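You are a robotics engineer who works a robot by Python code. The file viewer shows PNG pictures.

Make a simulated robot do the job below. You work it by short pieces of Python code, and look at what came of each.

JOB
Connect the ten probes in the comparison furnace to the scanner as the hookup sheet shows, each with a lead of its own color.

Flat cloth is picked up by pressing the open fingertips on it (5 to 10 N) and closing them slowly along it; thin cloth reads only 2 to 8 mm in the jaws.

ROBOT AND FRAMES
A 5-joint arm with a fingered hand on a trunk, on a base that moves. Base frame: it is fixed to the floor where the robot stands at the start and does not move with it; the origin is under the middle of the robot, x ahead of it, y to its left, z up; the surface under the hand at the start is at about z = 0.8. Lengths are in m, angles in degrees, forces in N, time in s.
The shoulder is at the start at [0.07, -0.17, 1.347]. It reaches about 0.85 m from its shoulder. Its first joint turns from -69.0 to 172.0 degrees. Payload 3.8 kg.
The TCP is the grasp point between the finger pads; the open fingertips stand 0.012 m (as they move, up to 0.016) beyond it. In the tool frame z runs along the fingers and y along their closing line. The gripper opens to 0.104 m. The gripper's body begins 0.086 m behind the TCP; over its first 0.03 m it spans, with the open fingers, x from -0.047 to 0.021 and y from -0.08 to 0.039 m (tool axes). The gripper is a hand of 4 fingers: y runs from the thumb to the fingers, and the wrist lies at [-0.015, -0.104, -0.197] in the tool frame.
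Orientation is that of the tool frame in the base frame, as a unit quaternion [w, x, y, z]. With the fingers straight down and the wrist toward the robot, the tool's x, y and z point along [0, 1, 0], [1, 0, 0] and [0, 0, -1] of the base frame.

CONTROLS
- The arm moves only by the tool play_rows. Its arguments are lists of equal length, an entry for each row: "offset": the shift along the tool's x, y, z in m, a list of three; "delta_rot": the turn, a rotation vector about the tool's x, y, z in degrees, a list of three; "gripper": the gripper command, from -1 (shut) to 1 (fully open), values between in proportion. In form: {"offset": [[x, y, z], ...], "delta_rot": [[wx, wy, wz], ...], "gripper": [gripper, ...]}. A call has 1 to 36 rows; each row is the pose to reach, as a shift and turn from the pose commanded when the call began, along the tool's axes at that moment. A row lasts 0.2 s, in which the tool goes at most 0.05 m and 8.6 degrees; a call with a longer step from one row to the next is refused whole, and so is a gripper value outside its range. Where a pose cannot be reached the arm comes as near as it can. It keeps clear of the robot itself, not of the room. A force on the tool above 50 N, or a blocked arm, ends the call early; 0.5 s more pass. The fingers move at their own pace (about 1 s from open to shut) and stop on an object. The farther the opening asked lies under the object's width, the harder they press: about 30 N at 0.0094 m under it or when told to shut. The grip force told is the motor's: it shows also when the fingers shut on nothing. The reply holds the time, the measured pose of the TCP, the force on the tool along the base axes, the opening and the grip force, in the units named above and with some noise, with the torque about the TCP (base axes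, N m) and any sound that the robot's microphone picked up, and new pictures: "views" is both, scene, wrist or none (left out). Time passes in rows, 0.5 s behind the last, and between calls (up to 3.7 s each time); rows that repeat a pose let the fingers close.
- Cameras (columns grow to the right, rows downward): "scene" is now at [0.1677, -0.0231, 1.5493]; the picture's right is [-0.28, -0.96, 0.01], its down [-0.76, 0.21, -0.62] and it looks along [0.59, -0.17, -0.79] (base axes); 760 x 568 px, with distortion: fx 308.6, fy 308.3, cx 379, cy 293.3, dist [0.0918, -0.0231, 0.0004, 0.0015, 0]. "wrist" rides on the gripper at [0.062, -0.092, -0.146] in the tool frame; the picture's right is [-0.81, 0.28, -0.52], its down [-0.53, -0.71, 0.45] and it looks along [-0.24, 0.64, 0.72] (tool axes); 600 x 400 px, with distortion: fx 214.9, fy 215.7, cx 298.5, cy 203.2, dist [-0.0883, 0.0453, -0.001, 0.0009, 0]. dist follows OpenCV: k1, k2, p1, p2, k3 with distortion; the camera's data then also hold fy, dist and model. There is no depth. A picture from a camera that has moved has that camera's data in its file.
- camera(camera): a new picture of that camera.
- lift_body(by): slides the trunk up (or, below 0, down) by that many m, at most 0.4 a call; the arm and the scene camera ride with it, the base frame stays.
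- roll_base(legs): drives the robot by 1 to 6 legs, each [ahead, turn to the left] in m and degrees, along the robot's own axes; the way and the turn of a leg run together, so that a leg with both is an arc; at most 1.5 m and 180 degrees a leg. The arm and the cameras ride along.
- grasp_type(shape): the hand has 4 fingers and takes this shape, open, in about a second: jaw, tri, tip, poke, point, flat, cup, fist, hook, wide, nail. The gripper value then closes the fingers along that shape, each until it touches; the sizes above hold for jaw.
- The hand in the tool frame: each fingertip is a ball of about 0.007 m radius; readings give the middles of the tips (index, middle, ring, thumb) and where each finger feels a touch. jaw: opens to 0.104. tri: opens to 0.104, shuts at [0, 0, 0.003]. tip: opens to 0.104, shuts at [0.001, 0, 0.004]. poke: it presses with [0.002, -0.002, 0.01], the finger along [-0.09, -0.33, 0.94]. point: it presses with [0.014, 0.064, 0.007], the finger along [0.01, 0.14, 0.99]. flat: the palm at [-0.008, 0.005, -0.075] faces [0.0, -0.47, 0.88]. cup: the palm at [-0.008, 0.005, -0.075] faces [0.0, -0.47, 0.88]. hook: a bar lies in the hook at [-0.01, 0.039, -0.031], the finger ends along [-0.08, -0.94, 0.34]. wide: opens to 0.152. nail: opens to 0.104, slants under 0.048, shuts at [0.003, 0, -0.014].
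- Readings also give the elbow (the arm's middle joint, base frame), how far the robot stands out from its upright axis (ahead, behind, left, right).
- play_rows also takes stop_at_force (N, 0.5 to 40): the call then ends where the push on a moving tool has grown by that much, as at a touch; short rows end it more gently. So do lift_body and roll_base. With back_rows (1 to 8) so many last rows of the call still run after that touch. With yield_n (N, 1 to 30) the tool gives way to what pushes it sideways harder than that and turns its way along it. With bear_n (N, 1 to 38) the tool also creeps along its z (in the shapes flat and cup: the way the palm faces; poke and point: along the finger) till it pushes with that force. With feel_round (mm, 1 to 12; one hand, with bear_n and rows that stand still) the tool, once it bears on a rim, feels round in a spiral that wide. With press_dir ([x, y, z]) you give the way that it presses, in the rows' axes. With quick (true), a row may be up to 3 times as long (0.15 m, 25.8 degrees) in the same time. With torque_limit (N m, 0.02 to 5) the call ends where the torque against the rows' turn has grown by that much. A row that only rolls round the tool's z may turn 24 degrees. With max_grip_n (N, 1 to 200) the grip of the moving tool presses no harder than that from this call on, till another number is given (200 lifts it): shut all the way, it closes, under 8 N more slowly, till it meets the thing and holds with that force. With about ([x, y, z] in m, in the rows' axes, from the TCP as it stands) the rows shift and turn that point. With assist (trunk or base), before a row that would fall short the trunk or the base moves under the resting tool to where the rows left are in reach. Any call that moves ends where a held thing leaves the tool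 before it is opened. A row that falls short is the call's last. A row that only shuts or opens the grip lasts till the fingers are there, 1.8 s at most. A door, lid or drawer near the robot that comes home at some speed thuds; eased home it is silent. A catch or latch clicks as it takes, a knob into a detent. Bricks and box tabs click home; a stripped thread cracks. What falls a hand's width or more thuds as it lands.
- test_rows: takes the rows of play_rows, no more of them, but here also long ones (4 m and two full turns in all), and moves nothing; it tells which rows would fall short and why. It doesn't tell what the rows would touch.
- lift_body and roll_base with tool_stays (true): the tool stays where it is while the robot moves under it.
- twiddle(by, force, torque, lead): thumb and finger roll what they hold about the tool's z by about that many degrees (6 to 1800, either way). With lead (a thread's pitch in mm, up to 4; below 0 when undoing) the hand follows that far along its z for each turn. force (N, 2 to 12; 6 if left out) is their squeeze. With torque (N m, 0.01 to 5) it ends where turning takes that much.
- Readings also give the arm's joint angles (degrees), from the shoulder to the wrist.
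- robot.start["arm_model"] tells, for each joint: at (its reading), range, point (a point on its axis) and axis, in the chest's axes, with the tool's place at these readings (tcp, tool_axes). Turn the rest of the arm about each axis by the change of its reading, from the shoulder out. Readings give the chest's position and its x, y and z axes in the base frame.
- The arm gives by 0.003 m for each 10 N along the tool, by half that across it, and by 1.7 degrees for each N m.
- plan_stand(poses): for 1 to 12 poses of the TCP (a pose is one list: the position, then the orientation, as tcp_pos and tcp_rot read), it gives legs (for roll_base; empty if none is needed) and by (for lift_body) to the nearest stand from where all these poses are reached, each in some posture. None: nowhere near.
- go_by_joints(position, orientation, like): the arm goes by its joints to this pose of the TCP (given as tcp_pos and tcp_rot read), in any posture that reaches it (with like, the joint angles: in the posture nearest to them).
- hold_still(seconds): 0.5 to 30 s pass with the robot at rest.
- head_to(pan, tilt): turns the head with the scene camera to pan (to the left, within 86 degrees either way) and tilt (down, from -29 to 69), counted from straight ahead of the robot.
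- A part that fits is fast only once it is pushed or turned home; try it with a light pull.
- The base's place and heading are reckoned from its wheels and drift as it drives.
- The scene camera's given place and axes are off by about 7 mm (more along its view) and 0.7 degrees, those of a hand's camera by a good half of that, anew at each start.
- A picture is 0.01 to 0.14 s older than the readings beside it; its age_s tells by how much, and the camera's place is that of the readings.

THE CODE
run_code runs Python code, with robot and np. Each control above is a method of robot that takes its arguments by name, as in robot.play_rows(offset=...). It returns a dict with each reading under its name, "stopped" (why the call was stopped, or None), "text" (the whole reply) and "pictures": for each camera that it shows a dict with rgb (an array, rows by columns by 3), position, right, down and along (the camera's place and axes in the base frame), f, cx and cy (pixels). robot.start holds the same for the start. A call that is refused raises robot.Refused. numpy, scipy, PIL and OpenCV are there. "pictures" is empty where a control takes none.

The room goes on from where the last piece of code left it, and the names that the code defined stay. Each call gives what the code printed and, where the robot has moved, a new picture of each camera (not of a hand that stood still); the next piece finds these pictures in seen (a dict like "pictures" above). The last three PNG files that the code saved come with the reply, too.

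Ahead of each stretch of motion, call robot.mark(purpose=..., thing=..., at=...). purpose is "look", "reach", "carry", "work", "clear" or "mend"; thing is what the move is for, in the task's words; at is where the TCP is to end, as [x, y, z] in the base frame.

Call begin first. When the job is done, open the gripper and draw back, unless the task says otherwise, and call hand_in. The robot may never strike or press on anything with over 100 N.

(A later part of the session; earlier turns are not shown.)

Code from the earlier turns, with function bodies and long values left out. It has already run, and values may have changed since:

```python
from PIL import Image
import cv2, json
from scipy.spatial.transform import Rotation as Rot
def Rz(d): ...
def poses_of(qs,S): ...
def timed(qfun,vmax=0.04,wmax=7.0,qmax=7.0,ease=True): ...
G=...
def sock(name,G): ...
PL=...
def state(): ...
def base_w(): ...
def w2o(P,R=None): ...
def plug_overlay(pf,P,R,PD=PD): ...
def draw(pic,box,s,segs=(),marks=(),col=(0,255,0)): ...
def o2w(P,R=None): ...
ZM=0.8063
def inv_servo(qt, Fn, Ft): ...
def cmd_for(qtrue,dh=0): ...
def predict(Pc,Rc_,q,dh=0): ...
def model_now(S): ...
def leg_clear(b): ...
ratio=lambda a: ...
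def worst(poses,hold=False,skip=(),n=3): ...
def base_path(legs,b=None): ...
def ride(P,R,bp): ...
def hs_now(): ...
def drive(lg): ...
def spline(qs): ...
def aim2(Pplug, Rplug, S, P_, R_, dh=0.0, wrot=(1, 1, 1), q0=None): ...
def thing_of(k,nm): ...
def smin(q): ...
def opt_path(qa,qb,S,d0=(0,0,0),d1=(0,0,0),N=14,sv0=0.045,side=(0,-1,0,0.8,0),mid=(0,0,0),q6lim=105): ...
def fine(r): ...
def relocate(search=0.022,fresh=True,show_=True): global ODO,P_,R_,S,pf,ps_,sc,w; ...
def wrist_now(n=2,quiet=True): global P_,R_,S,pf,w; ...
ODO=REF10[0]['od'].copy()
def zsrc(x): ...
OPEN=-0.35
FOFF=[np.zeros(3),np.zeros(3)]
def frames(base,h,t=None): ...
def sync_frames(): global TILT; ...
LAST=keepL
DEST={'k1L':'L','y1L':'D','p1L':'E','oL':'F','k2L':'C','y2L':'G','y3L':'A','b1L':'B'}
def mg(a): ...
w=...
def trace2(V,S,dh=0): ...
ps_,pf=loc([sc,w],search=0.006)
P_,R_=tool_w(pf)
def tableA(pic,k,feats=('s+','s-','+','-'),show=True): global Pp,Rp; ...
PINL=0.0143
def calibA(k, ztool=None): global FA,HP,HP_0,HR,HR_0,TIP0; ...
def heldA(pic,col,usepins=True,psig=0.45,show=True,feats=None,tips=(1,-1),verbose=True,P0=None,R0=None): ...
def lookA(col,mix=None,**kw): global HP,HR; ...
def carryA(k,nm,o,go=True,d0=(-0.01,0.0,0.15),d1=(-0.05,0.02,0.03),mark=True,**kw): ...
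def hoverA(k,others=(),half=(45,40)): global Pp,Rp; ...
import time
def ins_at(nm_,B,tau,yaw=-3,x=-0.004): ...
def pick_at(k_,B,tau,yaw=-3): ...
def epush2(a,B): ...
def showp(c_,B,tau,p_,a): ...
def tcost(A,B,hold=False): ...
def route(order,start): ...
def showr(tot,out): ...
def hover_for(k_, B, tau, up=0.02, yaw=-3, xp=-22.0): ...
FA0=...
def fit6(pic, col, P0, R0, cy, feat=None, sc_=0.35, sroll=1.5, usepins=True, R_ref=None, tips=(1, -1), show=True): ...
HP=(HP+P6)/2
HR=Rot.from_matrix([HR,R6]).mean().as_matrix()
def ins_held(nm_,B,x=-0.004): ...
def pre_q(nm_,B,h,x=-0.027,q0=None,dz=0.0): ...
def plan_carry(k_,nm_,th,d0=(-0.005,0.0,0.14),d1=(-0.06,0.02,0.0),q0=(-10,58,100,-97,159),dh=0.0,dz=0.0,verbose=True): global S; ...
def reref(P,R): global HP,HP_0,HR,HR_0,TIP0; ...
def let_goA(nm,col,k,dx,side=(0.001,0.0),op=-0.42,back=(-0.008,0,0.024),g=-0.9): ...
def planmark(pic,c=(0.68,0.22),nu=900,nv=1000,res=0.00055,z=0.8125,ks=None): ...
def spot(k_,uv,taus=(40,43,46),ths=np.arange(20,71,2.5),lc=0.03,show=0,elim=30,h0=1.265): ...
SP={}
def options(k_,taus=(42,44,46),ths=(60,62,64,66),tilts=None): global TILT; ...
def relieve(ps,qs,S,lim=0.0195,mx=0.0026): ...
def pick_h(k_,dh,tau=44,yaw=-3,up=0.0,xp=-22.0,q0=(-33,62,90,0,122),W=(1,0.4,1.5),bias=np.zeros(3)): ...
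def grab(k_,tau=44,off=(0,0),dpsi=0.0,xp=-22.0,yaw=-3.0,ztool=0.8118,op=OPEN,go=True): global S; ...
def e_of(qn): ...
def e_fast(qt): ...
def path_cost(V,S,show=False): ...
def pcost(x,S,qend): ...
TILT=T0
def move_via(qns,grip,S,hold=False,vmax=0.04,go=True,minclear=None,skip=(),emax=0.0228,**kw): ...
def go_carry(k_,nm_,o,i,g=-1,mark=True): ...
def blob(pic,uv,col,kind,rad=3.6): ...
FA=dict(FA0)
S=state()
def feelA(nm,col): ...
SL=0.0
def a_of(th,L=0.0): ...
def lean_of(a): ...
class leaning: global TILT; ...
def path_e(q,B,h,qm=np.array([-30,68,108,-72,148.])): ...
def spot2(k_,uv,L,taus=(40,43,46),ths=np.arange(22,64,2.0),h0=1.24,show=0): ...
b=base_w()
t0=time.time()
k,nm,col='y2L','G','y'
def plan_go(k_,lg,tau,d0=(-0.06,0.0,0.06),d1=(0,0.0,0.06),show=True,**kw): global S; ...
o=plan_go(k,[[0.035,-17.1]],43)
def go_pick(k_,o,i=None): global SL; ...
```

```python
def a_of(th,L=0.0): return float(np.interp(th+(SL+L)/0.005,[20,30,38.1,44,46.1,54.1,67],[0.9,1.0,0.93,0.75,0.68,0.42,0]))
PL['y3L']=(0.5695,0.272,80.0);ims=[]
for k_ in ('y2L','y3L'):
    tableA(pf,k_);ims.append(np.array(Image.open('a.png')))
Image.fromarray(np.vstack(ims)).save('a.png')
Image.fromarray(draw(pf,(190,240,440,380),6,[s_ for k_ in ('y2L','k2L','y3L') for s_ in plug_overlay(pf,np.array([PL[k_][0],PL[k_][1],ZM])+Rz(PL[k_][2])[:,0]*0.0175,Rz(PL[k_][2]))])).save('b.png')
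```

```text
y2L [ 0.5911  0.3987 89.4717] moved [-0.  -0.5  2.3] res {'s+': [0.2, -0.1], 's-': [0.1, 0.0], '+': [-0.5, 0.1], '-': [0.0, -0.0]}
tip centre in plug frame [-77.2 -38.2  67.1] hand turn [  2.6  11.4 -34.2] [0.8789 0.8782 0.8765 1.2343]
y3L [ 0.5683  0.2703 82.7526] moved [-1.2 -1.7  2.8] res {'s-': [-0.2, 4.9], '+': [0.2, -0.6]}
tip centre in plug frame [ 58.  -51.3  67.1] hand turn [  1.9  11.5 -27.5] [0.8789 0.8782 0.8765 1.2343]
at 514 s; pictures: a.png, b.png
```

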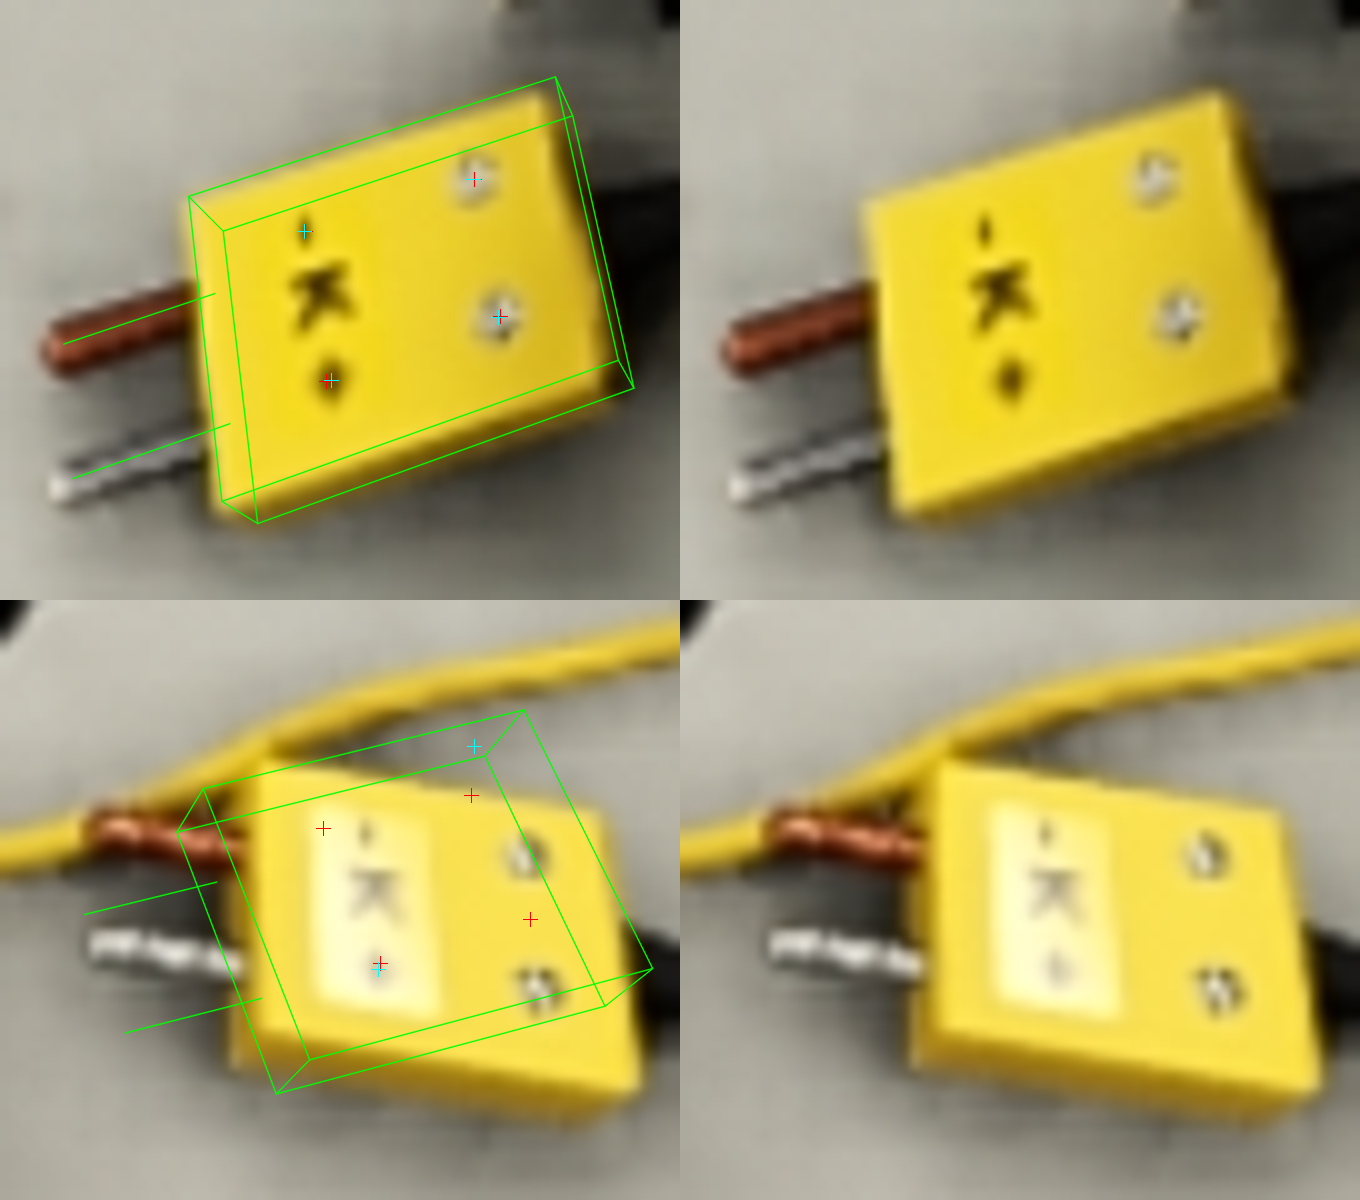

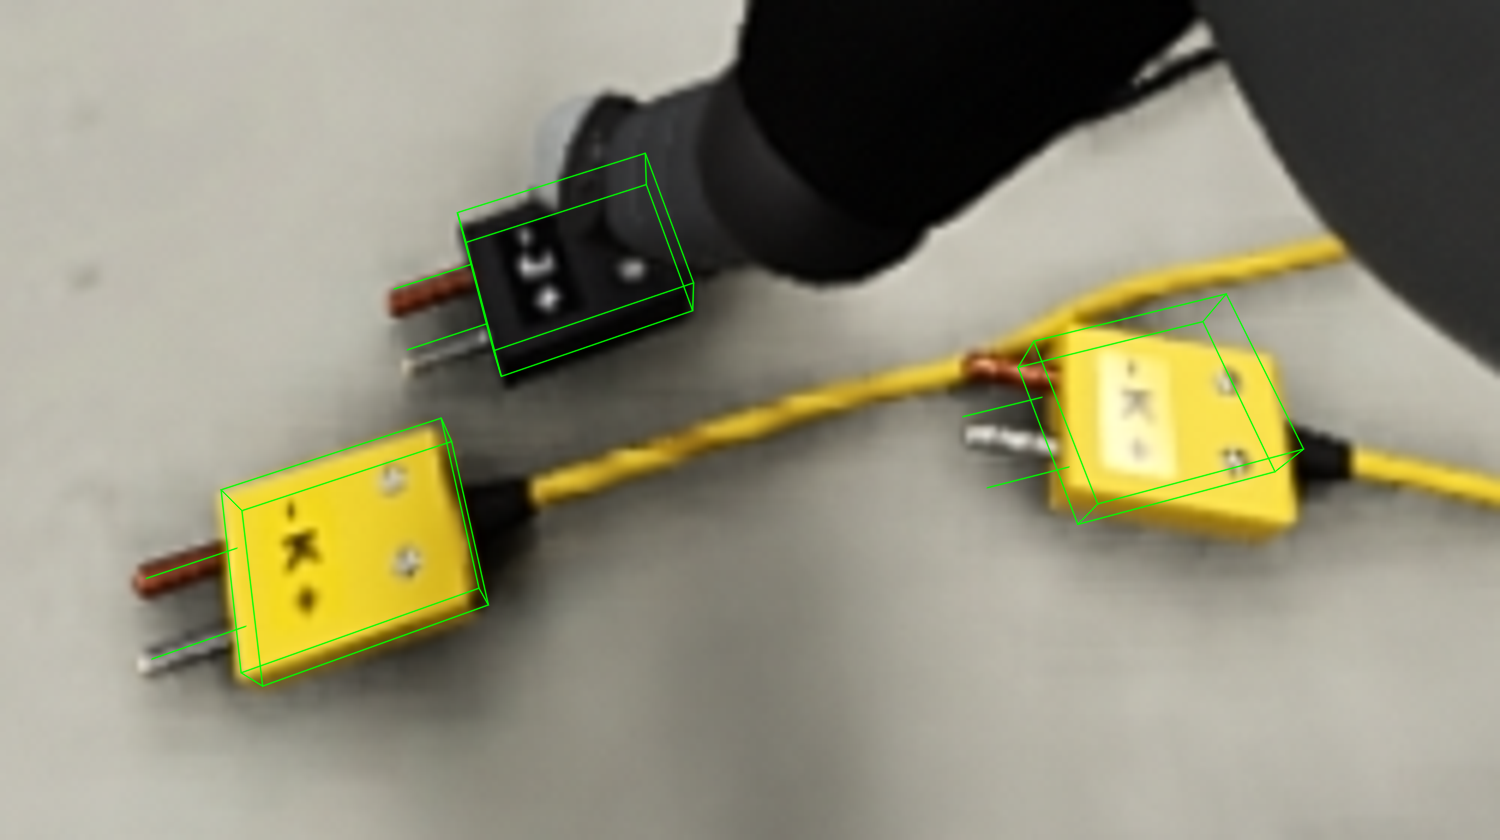

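```python
PL['y3L']=(0.569,0.267,62.0);PL['k2L']=(0.6226,0.3533,90.0)
u,v,psi=PL[k];c_=np.array([u,v,0])+Rz(psi)@np.array([0.0014,0.0009,0]);PL[k]=(c_[0],c_[1],psi)
def reach_h(k_,tau,xp=-22.0,up=0.019,d0=(0,0.05,0),d1=(0,0,0.08),go=True,q0=None):
    global S
    S=state();bias=model_now(S)[0]-P_;q0=model_now(S)[2] if q0 is None else q0;a=pick_h(k_,0,tau,xp=xp,q0=q0,bias=bias);h_=pick_h(k_,0,tau,up=up,xp=xp,q0=a['q'],bias=bias)
    print('pick',a['q'].round(),a['err'].round(1),'e %.0f r %.2f'%(a['ep']*1e3,a['r']),'hover',h_['err'].round(1),'e %.0f'%(h_['ep']*1e3))
    V=opt_path(S['q'],h_['qn'],S,d0=d0,d1=d1,sv0=0.06)
    if not go: trace2(V,S)
    return move_via(V,OPEN,S,go=go and abs(a['err'][0])<3,minclear=14)
r=reach_h(k,41,xp=-19.5,q0=(-35,55,121,-34,110))
if fine(r): hoverA(k,('k2L',),half=(55,45));print('gap',(Rz(ODO[2])@(S['P']-np.array(LAST['tcp_pos']))*1e3).round(1))
```

```text
pick [-36.  57. 119. -29. 111.] [0.1 0.3 0. ] e 20 r 0.22 hover [0.6 2.9 0. ] e 19
path rows 8 offset [17, 20, 20, 20, 19, 19, 19, 19] min ratio 0.17 min sv 0.056 centres [1.2, 1.2, 1.6] clear [('table', 20, 0, 7), ('plugF', 151, 1, 0), ('probeF', 192, 1, 0)] 
t 515.5 F [0.6 0.6 0.2] now [0.6 0.6 0.2] T [-0.05, 0.03, 0.0] tilt [0.57 1.08] w 0.035 0.1 [-37.5  62.7 123.6 -35.  115.9] []
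loc ['A,B,G,'] rms 0.09 pe [[0.4, 0.4, 0.2, 0.0, -0.0, 0.0]] base [ 0.056  0.399 37.059]
model-seen [-0.3 -1.8 -1.3] [0.8333 0.834  0.8321 1.2343]
tips in plug frame [[-23.2, -24.3, 22.6], [-21.6, 25.1, 23.8]]
gap [ -8.7 -14.1   3.7]
at 516 s; pictures: scene, wrist, a.png
```

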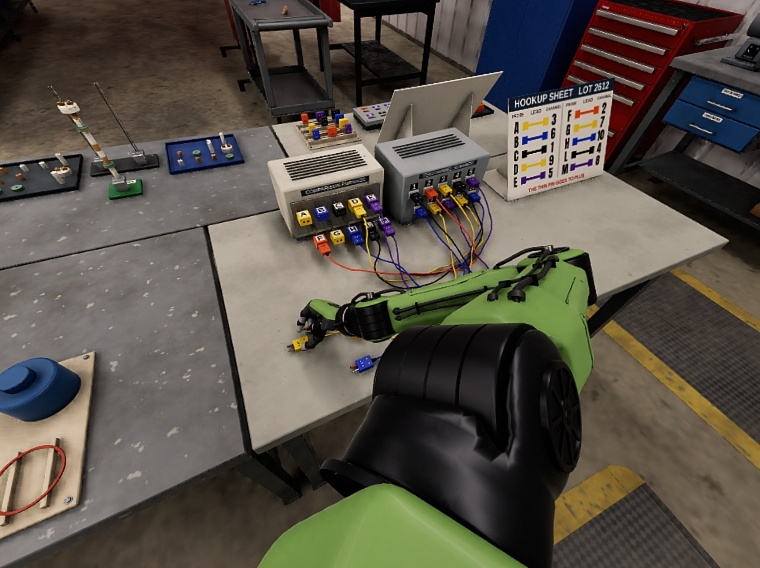

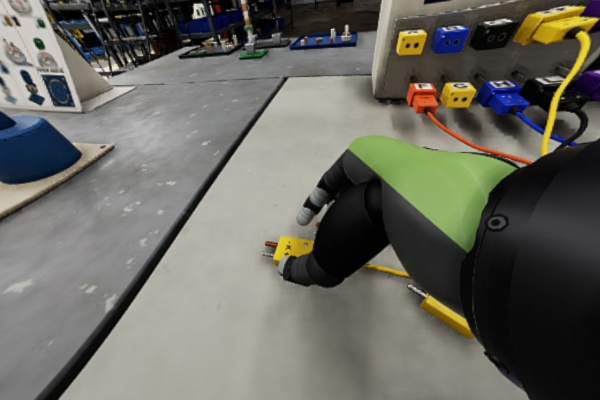

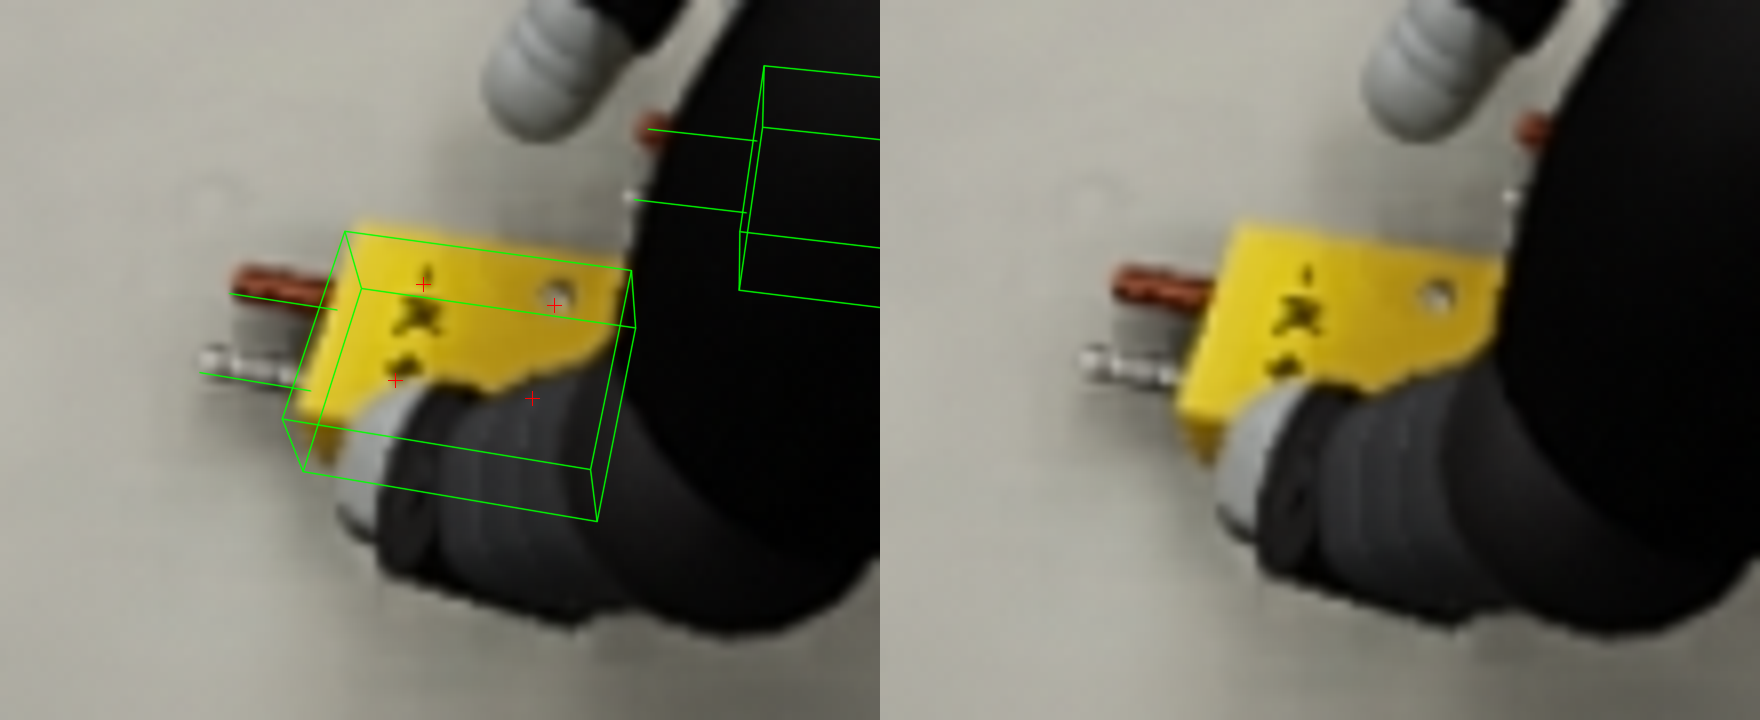

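```python
r=grab(k,tau=41.5,off=(-0.3,-0.8),xp=-19.5,ztool=0.8117)
if r is not None:
    u,v,psi=PL[k];c_=np.array([u,v,0])+Rz(psi)@np.array([-0.0017,-0.002,0]);PL[k]=(c_[0],c_[1],psi);tableA(pf,k)
```

```text
shift [ 1.7 -0.7  0. ] dz -20.7 turn [-0.6 -3.2  0.1]
turn left [-0.1 -0.4 -0. ] e 20
t 517.4 F [-0.4 -0.1  0. ] now [ 0.8 -0.4 -0.2] T [-0.03, -0.01, 0.02] tilt [0.57 1.09] w 0.0219 30.7 [-35.7  55.5 118.7 -28.1 110.4] []
[[0.0001, 0.011, 0.0033], None, None, [-0.0003, -0.0143, 0.0019]]
y2L [ 0.5906  0.3987 90.8583] moved [-1.6  0.2  1.4] res {'s+': [-0.2, -2.9], 's-': [0.2, 0.1], '+': [0.0, -0.1], '-': [0.0, 0.5]}
tip centre in plug frame [-16.8   0.1   4.1] hand turn [ 0.   3.2 -4.1] [0.8147 0.8144 0.8129 1.2343]
at 517 s; pictures: scene, wrist, a.png
```

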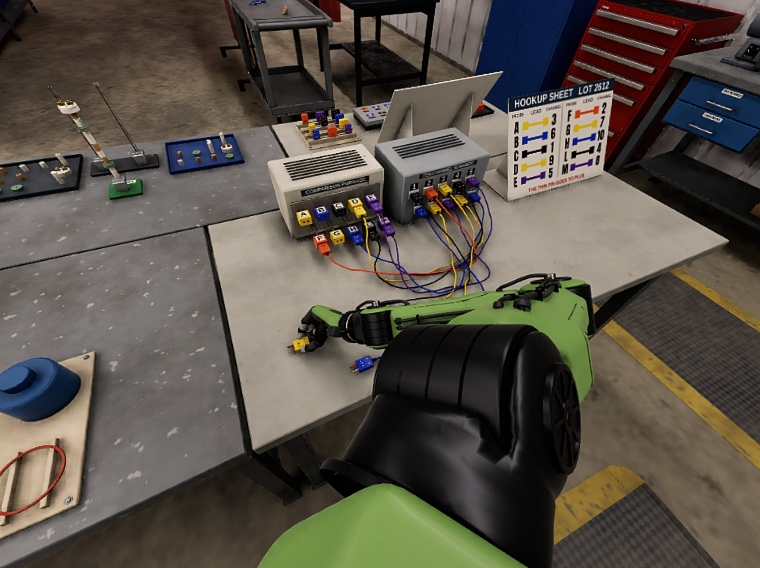

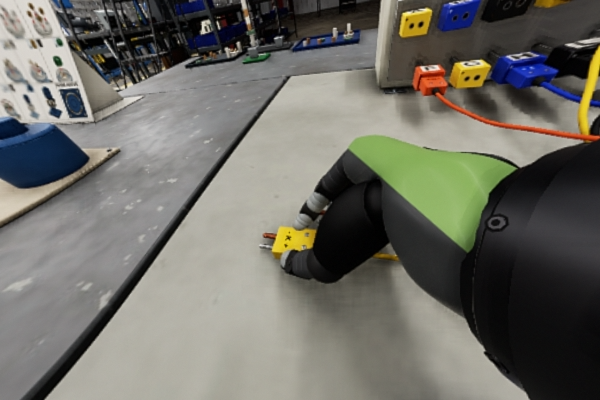

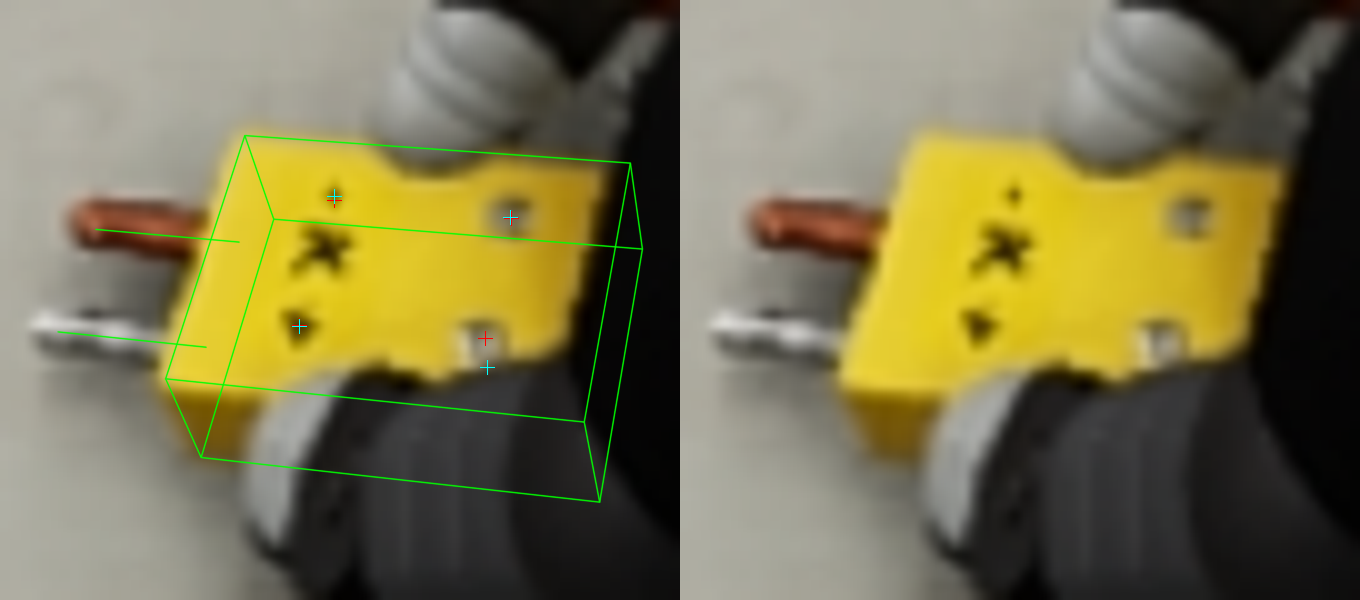

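```python
_blob2=blob
def blob(pic,uv,col,kind,rad=3.6):
    if col=='y' and kind[0]=='s':
        x=pic['rgb'].astype(float);c=np.array(uv,float)
        for it in range(5):
            i0,j0=int(round(c[0])),int(round(c[1]));X,Y=np.meshgrid(np.arange(i0-6,i0+7),np.arange(j0-6,j0+7));d=np.hypot(X-c[0],Y-c[1]);pt=x[np.clip(Y,0,399),np.clip(X,0,599)]
            ye=(pt[...,0]+pt[...,1])/2-pt[...,2];ring=(d>2.6)&(d<4.8);bg=np.percentile(ye[ring],70);dark=(pt.sum(2)<0.55*np.percentile(pt.sum(2)[ring],70))&(d>1.7)
            dark=cv2.dilate(dark.astype(np.uint8),np.array([[0,1,0],[1,1,1],[0,1,0]],np.uint8))>0
            a=np.clip(bg-ye,0,None)*~(dark&(d>1.9));a=np.clip(a-0.3*a[d<2.2].max(),0,None)*np.clip((3.1-d)/0.8,0,1)
            if a.sum()<=0: return None
            c=np.array([(a*X).sum(),(a*Y).sum()])/a.sum()
        return c if np.linalg.norm(c-uv)<2.5 else None
    return _blob2(pic,uv,col,kind,rad)
def calib2(k_,col_):
    global FA
    tableA(pf,k_,show=False);calibA(k_);T=LAST['touch'];cy=(np.array(T[0])+T[3])/2
    P6,R6=fit6(w,col_,HP,HR,cy,show=True);print('z of face, rear',[(P_+R_@(P6+R6[:,0]*x_))[2].round(4) for x_ in (0,-0.035)])
    return P6,R6
P6,R6=calib2(k,col)
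```

```text
y2L [ 0.5906  0.3988 90.0028] moved [ 0.   0.2 -0.9] res {'s+': [0.2, -0.2], 's-': [0.0, 0.2], '+': [-0.3, -0.2], '-': [-0.0, 0.3]}
tip centre in plug frame [-17.    0.1   4.1] hand turn [ 0.   3.2 -3.3] [0.8147 0.8144 0.8129 1.2343]
shift from marks [ 1.3  0.3 -0.3] pin res [-0.3  0.1  0.9  0.6 -0.2 -0.2 -0.2 -0.8]
{'s+': [-27.0, 5.8, 6.3], 's-': [-27.0, -6.6, 6.3], '+': [-11.7, 6.3, 6.3], '-': [-11.2, -7.0, 6.3]}
tips in plug [[-20.6, -15.7, 5.0], [-19.4, 18.8, 5.9]] tau 41.8 pin tip [22.  -1.9 29.3]
fit6 [-0.5  1.2  1.6 -1.6  1.1 -0.3] sd [0.2 0.4 0.6 1.4 1.2 0.7] touch centre [-19.4   0.4   3.5] tau 43.0 pin tip [22.2 -2.7 28.1] cost 5.1 [-0.5 -0.1  0.6  0.5 -0.2 -0.2 -0.2 -0.8]
z of face, rear [np.float64(0.8076), np.float64(0.8083)]
at 517 s; pictures: a.png
```

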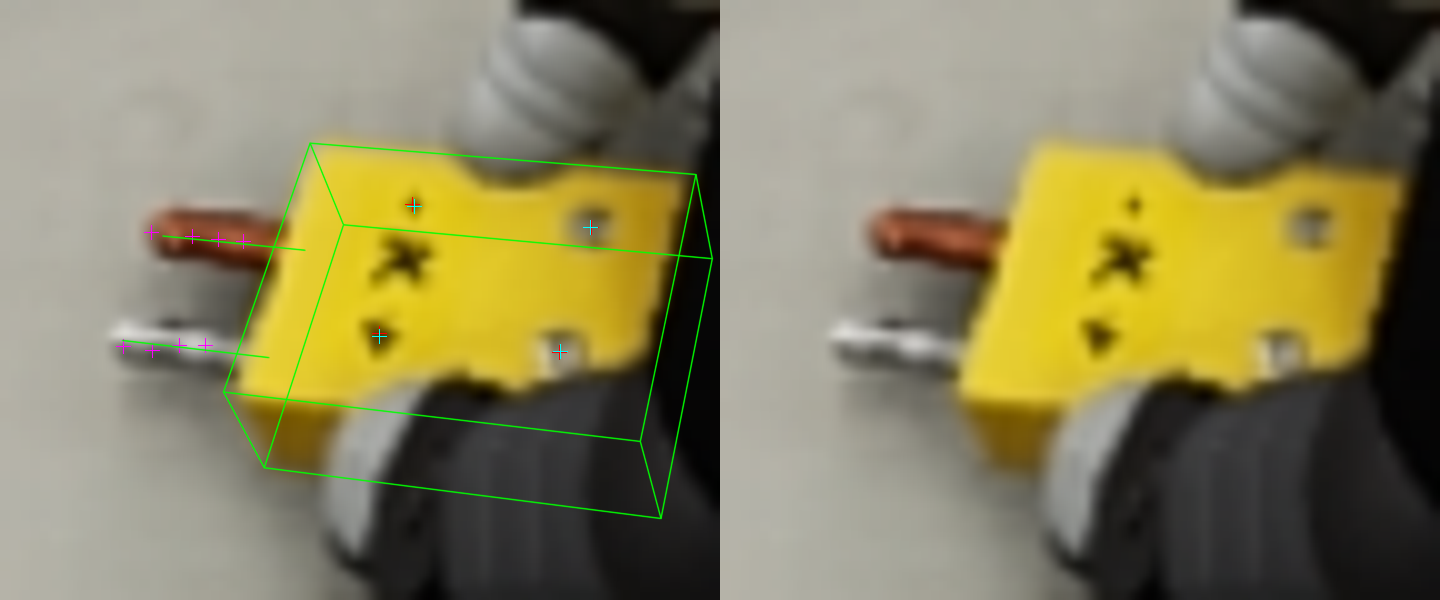

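```python
reref(0.25*HP+0.75*P6,Rot.from_matrix([HR,R6]).mean().as_matrix());FA=dict(FA0)
def ins_table(nm_,ths,L=0.0):
    b=base_w();out=[]
    for th in ths:
        B=(b[0],b[1],th)
        with leaning(a_of(th,L)):
            for a in ins_held(nm_,B): out.append('%.1f (a %.2f): h %.3f e %.0f/%.0f m %.0f'%(th,a_of(th,L),a['h'],a['ep']*1e3,epush2(a,B),mg(a)))
    print('\n'.join(out),'\nnow',round(hs_now(),3))
ins_table(nm,(43,44,45,46,47,48))
o=plan_carry(k,nm,45.5,d0=(0.04,-0.02,0.10),d1=(-0.06,0.02,0.05),q0=(0,56,90,-96,152))
```

```text
43.0 (a 0.55): h 1.208 e 8/12 m 22
44.0 (a 0.52): h 1.223 e 7/12 m 21
45.0 (a 0.49): h 1.237 e 6/13 m 19
46.0 (a 0.46): h 1.250 e 6/13 m 17
47.0 (a 0.42): h 1.262 e 5/13 m 16
48.0 (a 0.39): h 1.273 e 5/13 m 14 
now 1.229
pre q [ -8.  57.  91. -92. 159.] e 13 [-2.9 -1.9 -1.1] min sv 0.056
0 [-36.  59. 119. -30. 115.] now [0.594 0.414 0.809] psi 88 [('table', 2, 15, 0)] | swing [('table', 2, 15, 0)] | after [0.586 0.493 0.809] [('table', 2, 15, 0)] e 20
1 [-35.  61. 122. -38. 117.] now [0.604 0.411 0.821] psi 84 [('table', 14, 15, 0)] | swing [('table', 14, 15, 0)] | after [0.596 0.492 0.821] [('table', 14, 15, 0)] e 20
2 [-34.  62. 125. -46. 119.] now [0.615 0.404 0.834] psi 79 [('table', 26, 15, 0)] | swing [('table', 26, 15, 0)] | after [0.608 0.486 0.834] [('table', 26, 15, 0)] e 20
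3 [-33.  62. 127. -54. 121.] now [0.626 0.391 0.846] psi 74 [('table', 38, 15, 0)] | swing [('table', 38, 15, 0)] | after [0.621 0.475 0.846] [('table', 38, 15, 0)] e 20
4 [-32.  63. 128. -62. 124.] now [0.638 0.372 0.857] psi 67 [('table', 49, 15, 0)] | swing [('table', 49, 15, 0)] | after [0.636 0.458 0.857] [('table', 49, 15, 0)] e 19
5 [-30.  63. 128. -70. 127.] now [0.649 0.345 0.867] psi 60 [('table', 58, 15, 0)] | swing [('table', 58, 15, 0)] | after [0.65  0.433 0.867] [('table', 58, 15, 0)] e 16
6 [-29.  63. 128. -77. 129.] now [0.642 0.311 0.855] psi 54 [('table', 45, 15, 0)] | swing [('table', 45, 15, 0)] | after [0.649 0.398 0.855] [('table', 45, 15, 0)] e 12
7 [-27.  64. 127. -83. 132.] now [0.66  0.286 0.865] psi 47 [('table', 55, 15, 0)] | swing [('table', 55, 15, 0)] | after [0.67  0.376 0.865] [('table', 55, 15, 0)] e 7
8 [-26.  64. 125. -88. 135.] now [0.678 0.26  0.872] psi 38 [('table', 63, 15, 0)] | swing [('table', 63, 15, 0)] | after [0.692 0.353 0.872] [('table', 63, 15, 0)] e 2
9 [-24.  64. 122. -91. 137.] now [0.693 0.233 0.874] psi 29 [('table', 65, 15, 0)] | swing [('table', 65, 15, 0)] | after [0.71  0.328 0.874] [('table', 65, 15, 0)] e 5
10 [-22.  64. 118. -94. 140.] now [0.707 0.205 0.875] psi 22 [('table', 66, 15, 0)] | swing [('table', 66, 15, 0)] | after [0.728 0.303 0.875] [('table', 66, 15, 0)] e 7
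11 [-20.  63. 113. -96. 143.] now [0.721 0.176 0.873] psi 15 [('table', 64, 15, 0)] | swing [('plugF', 44, 16, 4)] | after [0.746 0.276 0.873] [('plugF', 44, 16, 0)] e 9
12 [-17.  62. 107. -96. 146.] now [0.736 0.149 0.869] psi 8 [('plugH', 52, 16, 0)] | swing [('plugF', 25, 16, 4)] | after [0.766 0.252 0.869] [('plugF', 25, 16, 0)] e 11
13 [-14.  60. 101. -96. 149.] now [0.752 0.125 0.864] psi 1 [('plugL', 36, 16, 0)] | swing [('plugF', 11, 15, 4)] | after [0.784 0.23  0.864] [('plugF', 11, 15, 0)] e 12
14 [-10.  58.  95. -94. 152.] now [0.768 0.107 0.855] psi -4 [('plugL', 19, 15, 0)] | swing [('plugH', 0, 15, 2)] | after [0.803 0.215 0.855] [('plugF', 13, 3, 0)] e 13
15 [ -7.  57.  90. -92. 155.] now [0.779 0.099 0.848] psi -8 [('plugL', 7, 15, 0)] | swing [('plugH', -6, 15, 2)] | after [0.816 0.208 0.848] [('plugH', 6, 0, 0)] e 14
16 [ -6.  56.  88. -91. 156.] now [0.784 0.096 0.845] psi -10 [('plugL', 2, 15, 0)] | swing [('plugH', -6, 15, 2)] | after [0.821 0.207 0.845] [('plugH', 3, 0, 0)] e 14
at 517 s; pictures: scene, wrist
```

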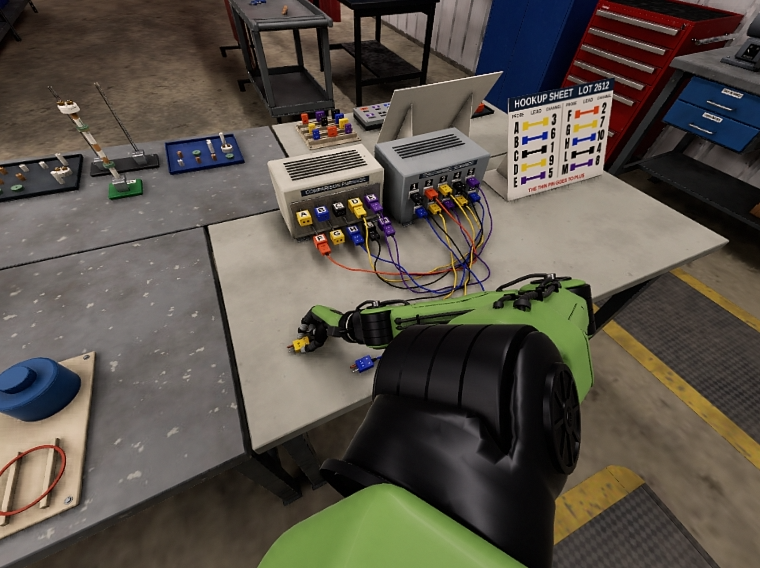

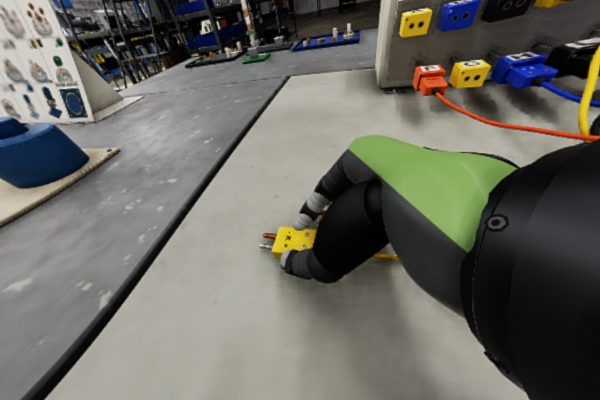

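```python
o=plan_carry(k,nm,44.6,d0=(0.04,-0.02,0.10),d1=(-0.06,0.02,0.05),q0=(0,56,90,-96,152),verbose=False)
if go_carry(k,nm,o,10):
    T=LAST['touch'];cy=(np.array(T[0])+T[3])/2;print(T,LAST['finger_force']);P6,R6=fit6(w,col,HP,HR,cy)
    O,Rs=sock(nm,G);q,dh,e=aim2(O+Rs[:,0]*-0.006,Rs,S,P_,R_,None,q0=[0,56,90,-96,152]);print(q.round(),'dh %.3f'%dh,e.round(1),'e %.0f'%(cmd_for(q,dh)[1]*1e3))
```

```text
pre q [ -7.  56.  91. -92. 157.] e 13 [-2.  -1.3 -0.8] min sv 0.055
path rows 12 offset [20, 20, 20, 20, 19, 16, 12, 7, 2, 4, 6, 7] min ratio 0.23 min sv 0.055 centres [-0.8, -0.4, 0.8, 0.4] clear [('plugF', 85, 16, 11), ('plugH', 86, 16, 11), ('plugL', 111, 0, 11)] 
t 520.4 F [-0.5 -0.1 -0.1] now [-0.5 -0.1 -0.1] T [0.01, -0.03, -0.04] tilt [0.57 1.08] w 0.0179 30.2 [-25.1  65.5 120.3 -94.4 143.9] []
[[0.0, 0.0121, 0.0033], None, None, [0.0002, -0.013, 0.0017]] [-0.0003, 0.0154, 0.004] [0.0003, -0.0181, 0.0022]
drove [[0.0, 7.561]] None tilt [1.1  0.77] F [-0.2  0.1  0.6]
loc ['A,B,G,******', 'A,B,G,***'] rms 0.08 pe [[-0.0, 0.1, 0.2, -0.0, -0.0, 0.0], [0.0, -0.1, -1.0, 0.1, 0.0, -0.0]] base [ 0.058  0.398 44.605]
tool [0.7157 0.2877 0.89  ] model-seen [-1.2 -5.4 -0.8] hs 1.229 base off wheels [0.    0.001 0.095]
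frame offsets [[0.4, -2.3, 0.1], [0.4, 2.4, 3.8]]
[[0.0004, 0.0117, 0.0033], None, None, [0.001, -0.0129, 0.0018]] 30.1
fit6 [-0.1 -0.8 -0.4 -0.6  0.7 -1.4] sd [0.2 0.4 0.6 1.1 1.4 0.7] touch centre [-19.    0.4   5. ] tau 43.1 pin tip [21.6 -0.9 28.9] cost 9.7 [-0.3  0.1 -0.1  3.1  0.1  0.2  0.1 -1.4]
[ -3.  54.  87. -89. 153.] dh 0.005 [ 0. -0. -0.] e 8
at 522 s; pictures: scene, wrist, b.png, a.png
```

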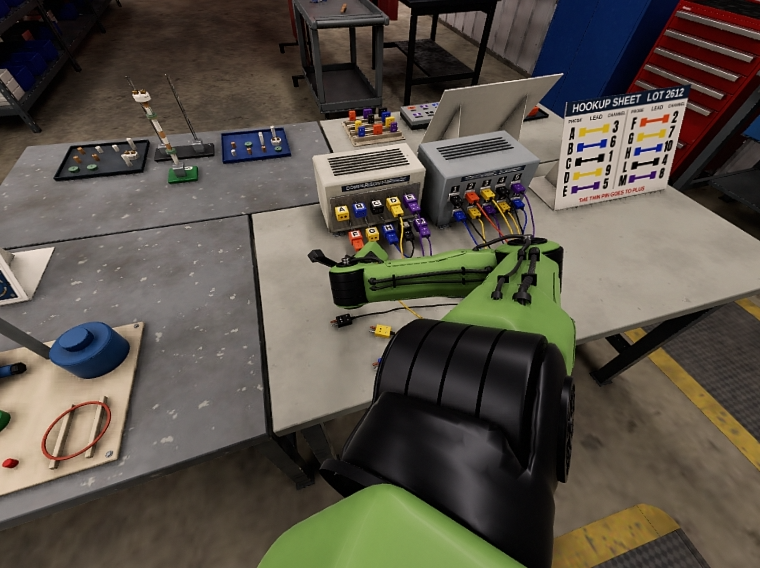

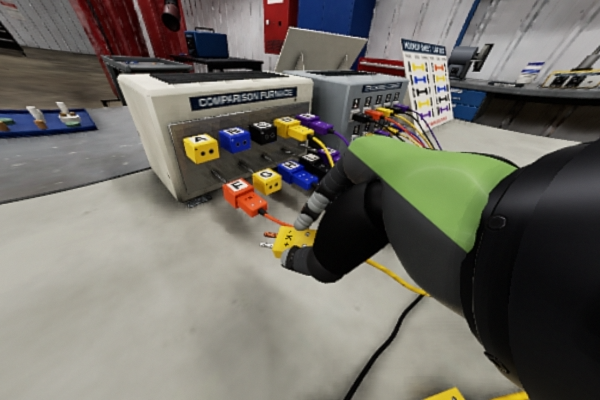

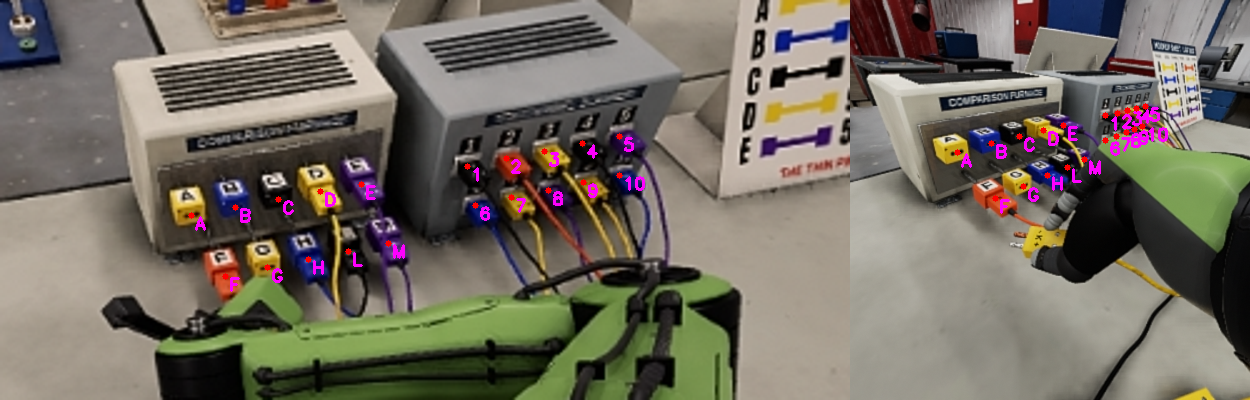

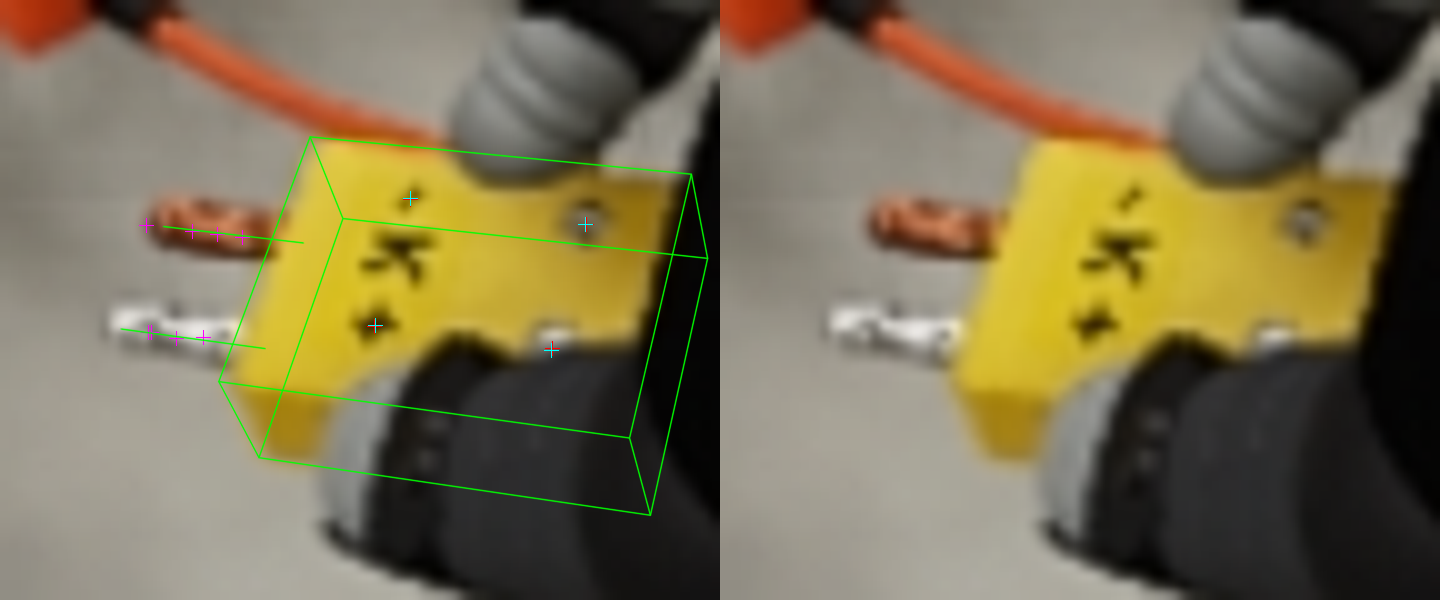

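```python
Pa,Ra,_=heldA(w,col,False);reref(0.5*Pa+0.5*P6,Rot.from_matrix([Ra,R6]).mean().as_matrix())
print('tips in plug',((TIP0-HP)@HR*1e3).round(1).tolist())
q,_,e=aim2(O+Rs[:,0]*-0.006,Rs,S,P_,R_,0.,q0=q);print(q.round(),e.round(1))
q2,_,e=aim2(O+Rs@np.array([-0.027,0.001,0.001]),Rs,S,P_,R_,0.,q0=q);print(q2.round(),e.round(1))
o=dict(qn=cmd_for(q2,0)[0],dh=0,lg=None)
r=carryA(k,nm,o,go=False,d0=(0.01,-0.09,0.0),d1=(-0.06,0.0,0.04),mark=False)
```

```text
heldA: change [-0.5 -0.2  0.5 -0.6 -0.5 -1.2] tau 41.9 pin tip [22.3 -1.5 28.1] res {'s+': [0.1, -0.2], 's-': [0.2, 0.1], '+': [-0.2, 0.0], '-': [-0.2, 0.1]} 
tips in plug [[-19.1, -15.7, 2.8], [-19.0, 17.7, 5.0]]
[ -4.  55.  88. -89. 154.] [-0.6 -0.4 -0.3]
[ -8.  56.  93. -92. 157.] [-1.4 -0.9 -0.6]
min sv 0.145 table [69. 68. 68. 66. 60.] 39 e max 7
[-21.  63. 116. -95. 139.] [0.734 0.278 0.878] psi 27 pitch -11 roll -14 e 0 ratio 0.35
[-21.  64. 114. -98. 141.] [0.74  0.249 0.878] psi 21 pitch -11 roll -16 e 2 ratio 0.33
[ -20.   63.  110. -100.  144.] [0.748 0.226 0.877] psi 14 pitch -9 roll -17 e 4 ratio 0.33
[ -17.   62.  106. -100.  146.] [0.76  0.211 0.875] psi 9 pitch -7 roll -15 e 5 ratio 0.34
[-13.  60. 101. -98. 149.] [0.778 0.206 0.868] psi 5 pitch -4 roll -11 e 6 ratio 0.35
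[ -9.  57.  95. -94. 151.] [0.798 0.204 0.858] psi 2 pitch -1 roll -7 e 6 ratio 0.37
[ -6.  56.  90. -91. 153.] [0.813 0.204 0.85 ] psi 0 pitch 1 roll -3 e 7 ratio 0.39
[ -5.  55.  88. -89. 154.] [0.82  0.204 0.846] psi -1 pitch 1 roll -2 e 7 ratio 0.39
path rows 8 offset [0, 2, 4, 5, 6, 6, 7, 7] min ratio 0.33 min sv 0.142  clear [('plugH', 1, 0, 7), ('plugF', 9, 3, 7), ('probeG', 13, 15, 7)] 
NOT RUN
at 522 s; pictures: scene, wrist
```

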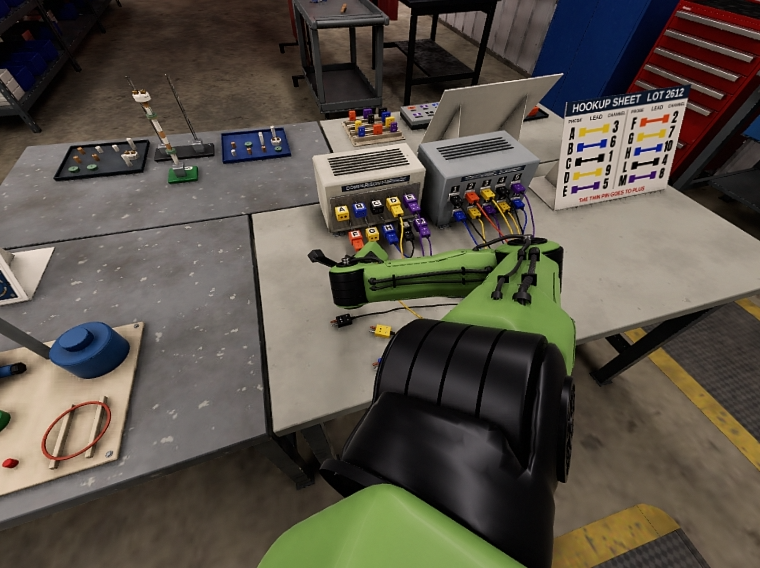

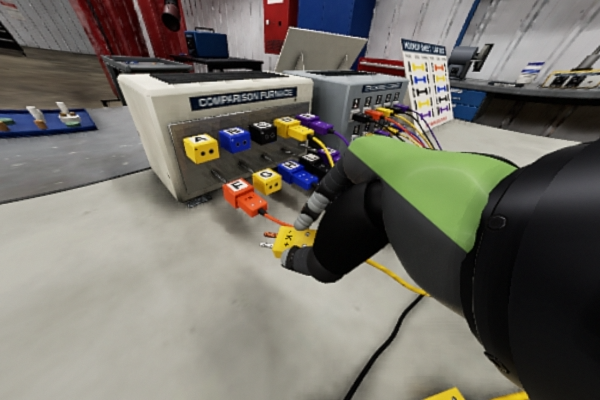

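```python
S=state();V=opt_path(S['q'],o['qn'],S,d0=(0.01,-0.09,0.0),d1=(-0.06,0.0,0.04),sv0=0.06)
r=move_via(V,-1,S,hold=True,minclear=0,skip=('table',))
if fine(r):
    wrist_now(3,False);fa_,fb_=lookA(col);print(zsrc(w));T=LAST['touch'];cy=(np.array(T[0])+T[3])/2
    P6,R6=fit6(w,col,HP,HR,cy,show=False);print('fit6 pins',((P_+R_@(P6+R6[:,0]*PINL)-O)*1e3).round(1),LAST['fingertips'][0],LAST['fingertips'][3])
```

```text
path rows 8 offset [0, 2, 4, 5, 6, 6, 7, 7] min ratio 0.33 min sv 0.142  clear [('plugH', 1, 0, 7), ('plugF', 9, 3, 7), ('probeG', 13, 15, 7)] 
t 524.3 F [ 0.4 -0.3 -0.1] now [ 0.4 -0.3 -0.1] T [0.01, 0.0, -0.01] tilt [1.1  0.75] w 0.0179 30.1 [ -7.6  56.   93.3 -92.3 156.5] []
loc ['A,B,C,G,'] rms 0.08 pe [[0.2, -0.0, 0.7, 0.1, -0.0, -0.1]] base [ 0.058  0.399 44.554]
heldA: change [-0.4 -0.2  0.3 -0.1  2.2 -0.3] tau 44.6 pin tip [21.  -0.7 28.6] res {'s+': [0.0, -0.1], 's-': [0.3, 0.1], '+': [-0.3, 0.2], '-': [-0.1, -0.0]} 
heldA +pins: change [-0.3 -0.2  0.2  0.   1.3 -0. ] tau 43.8 pin tip [21.4 -0.9 28.4] res {'s+': [0.1, -0.1], 's-': [0.3, 0.1], '+': [-0.3, 0.1], '-': [-0.2, -0.0]} [ 0.  -0.1 -0.2  0.2  0.1  0.1  0.1 -0.8]
  old pin tips [-12.6   0.6   0.3] deg [-1.5 -1.  -0.4]
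  marks pin tips [-13.3   0.2  -0.5] deg [-2.1  1.2 -0.9]
  pins pin tips [-13.2   0.4  -0. ] deg [-1.9  0.3 -0.6]
F [ 0.4 -0.3 -0.1] [[0.0003, 0.0124, 0.0029], None, None, [-0.0007, -0.0126, 0.0019]] 30.1
[0.8521 0.8524 0.8536 1.236 ]
fit6 [-0.2 -0.6 -0.3 -0.4  0.6  0.3] sd [0.3 0.4 0.6 1.  1.  0.6] touch centre [-19.5   0.4   4.6] tau 43.1 pin tip [21.4 -0.7 28.9] cost 2.8 [ 0.  -0.1 -0.2  0.3  0.1  0.1  0.1 -0.6]
fit6 pins [-12.9   0.1  -0.4] [-0.0001, 0.0152, 0.0035] [0.0003, -0.0181, 0.0022]
at 524 s; pictures: scene, wrist, a.png
```

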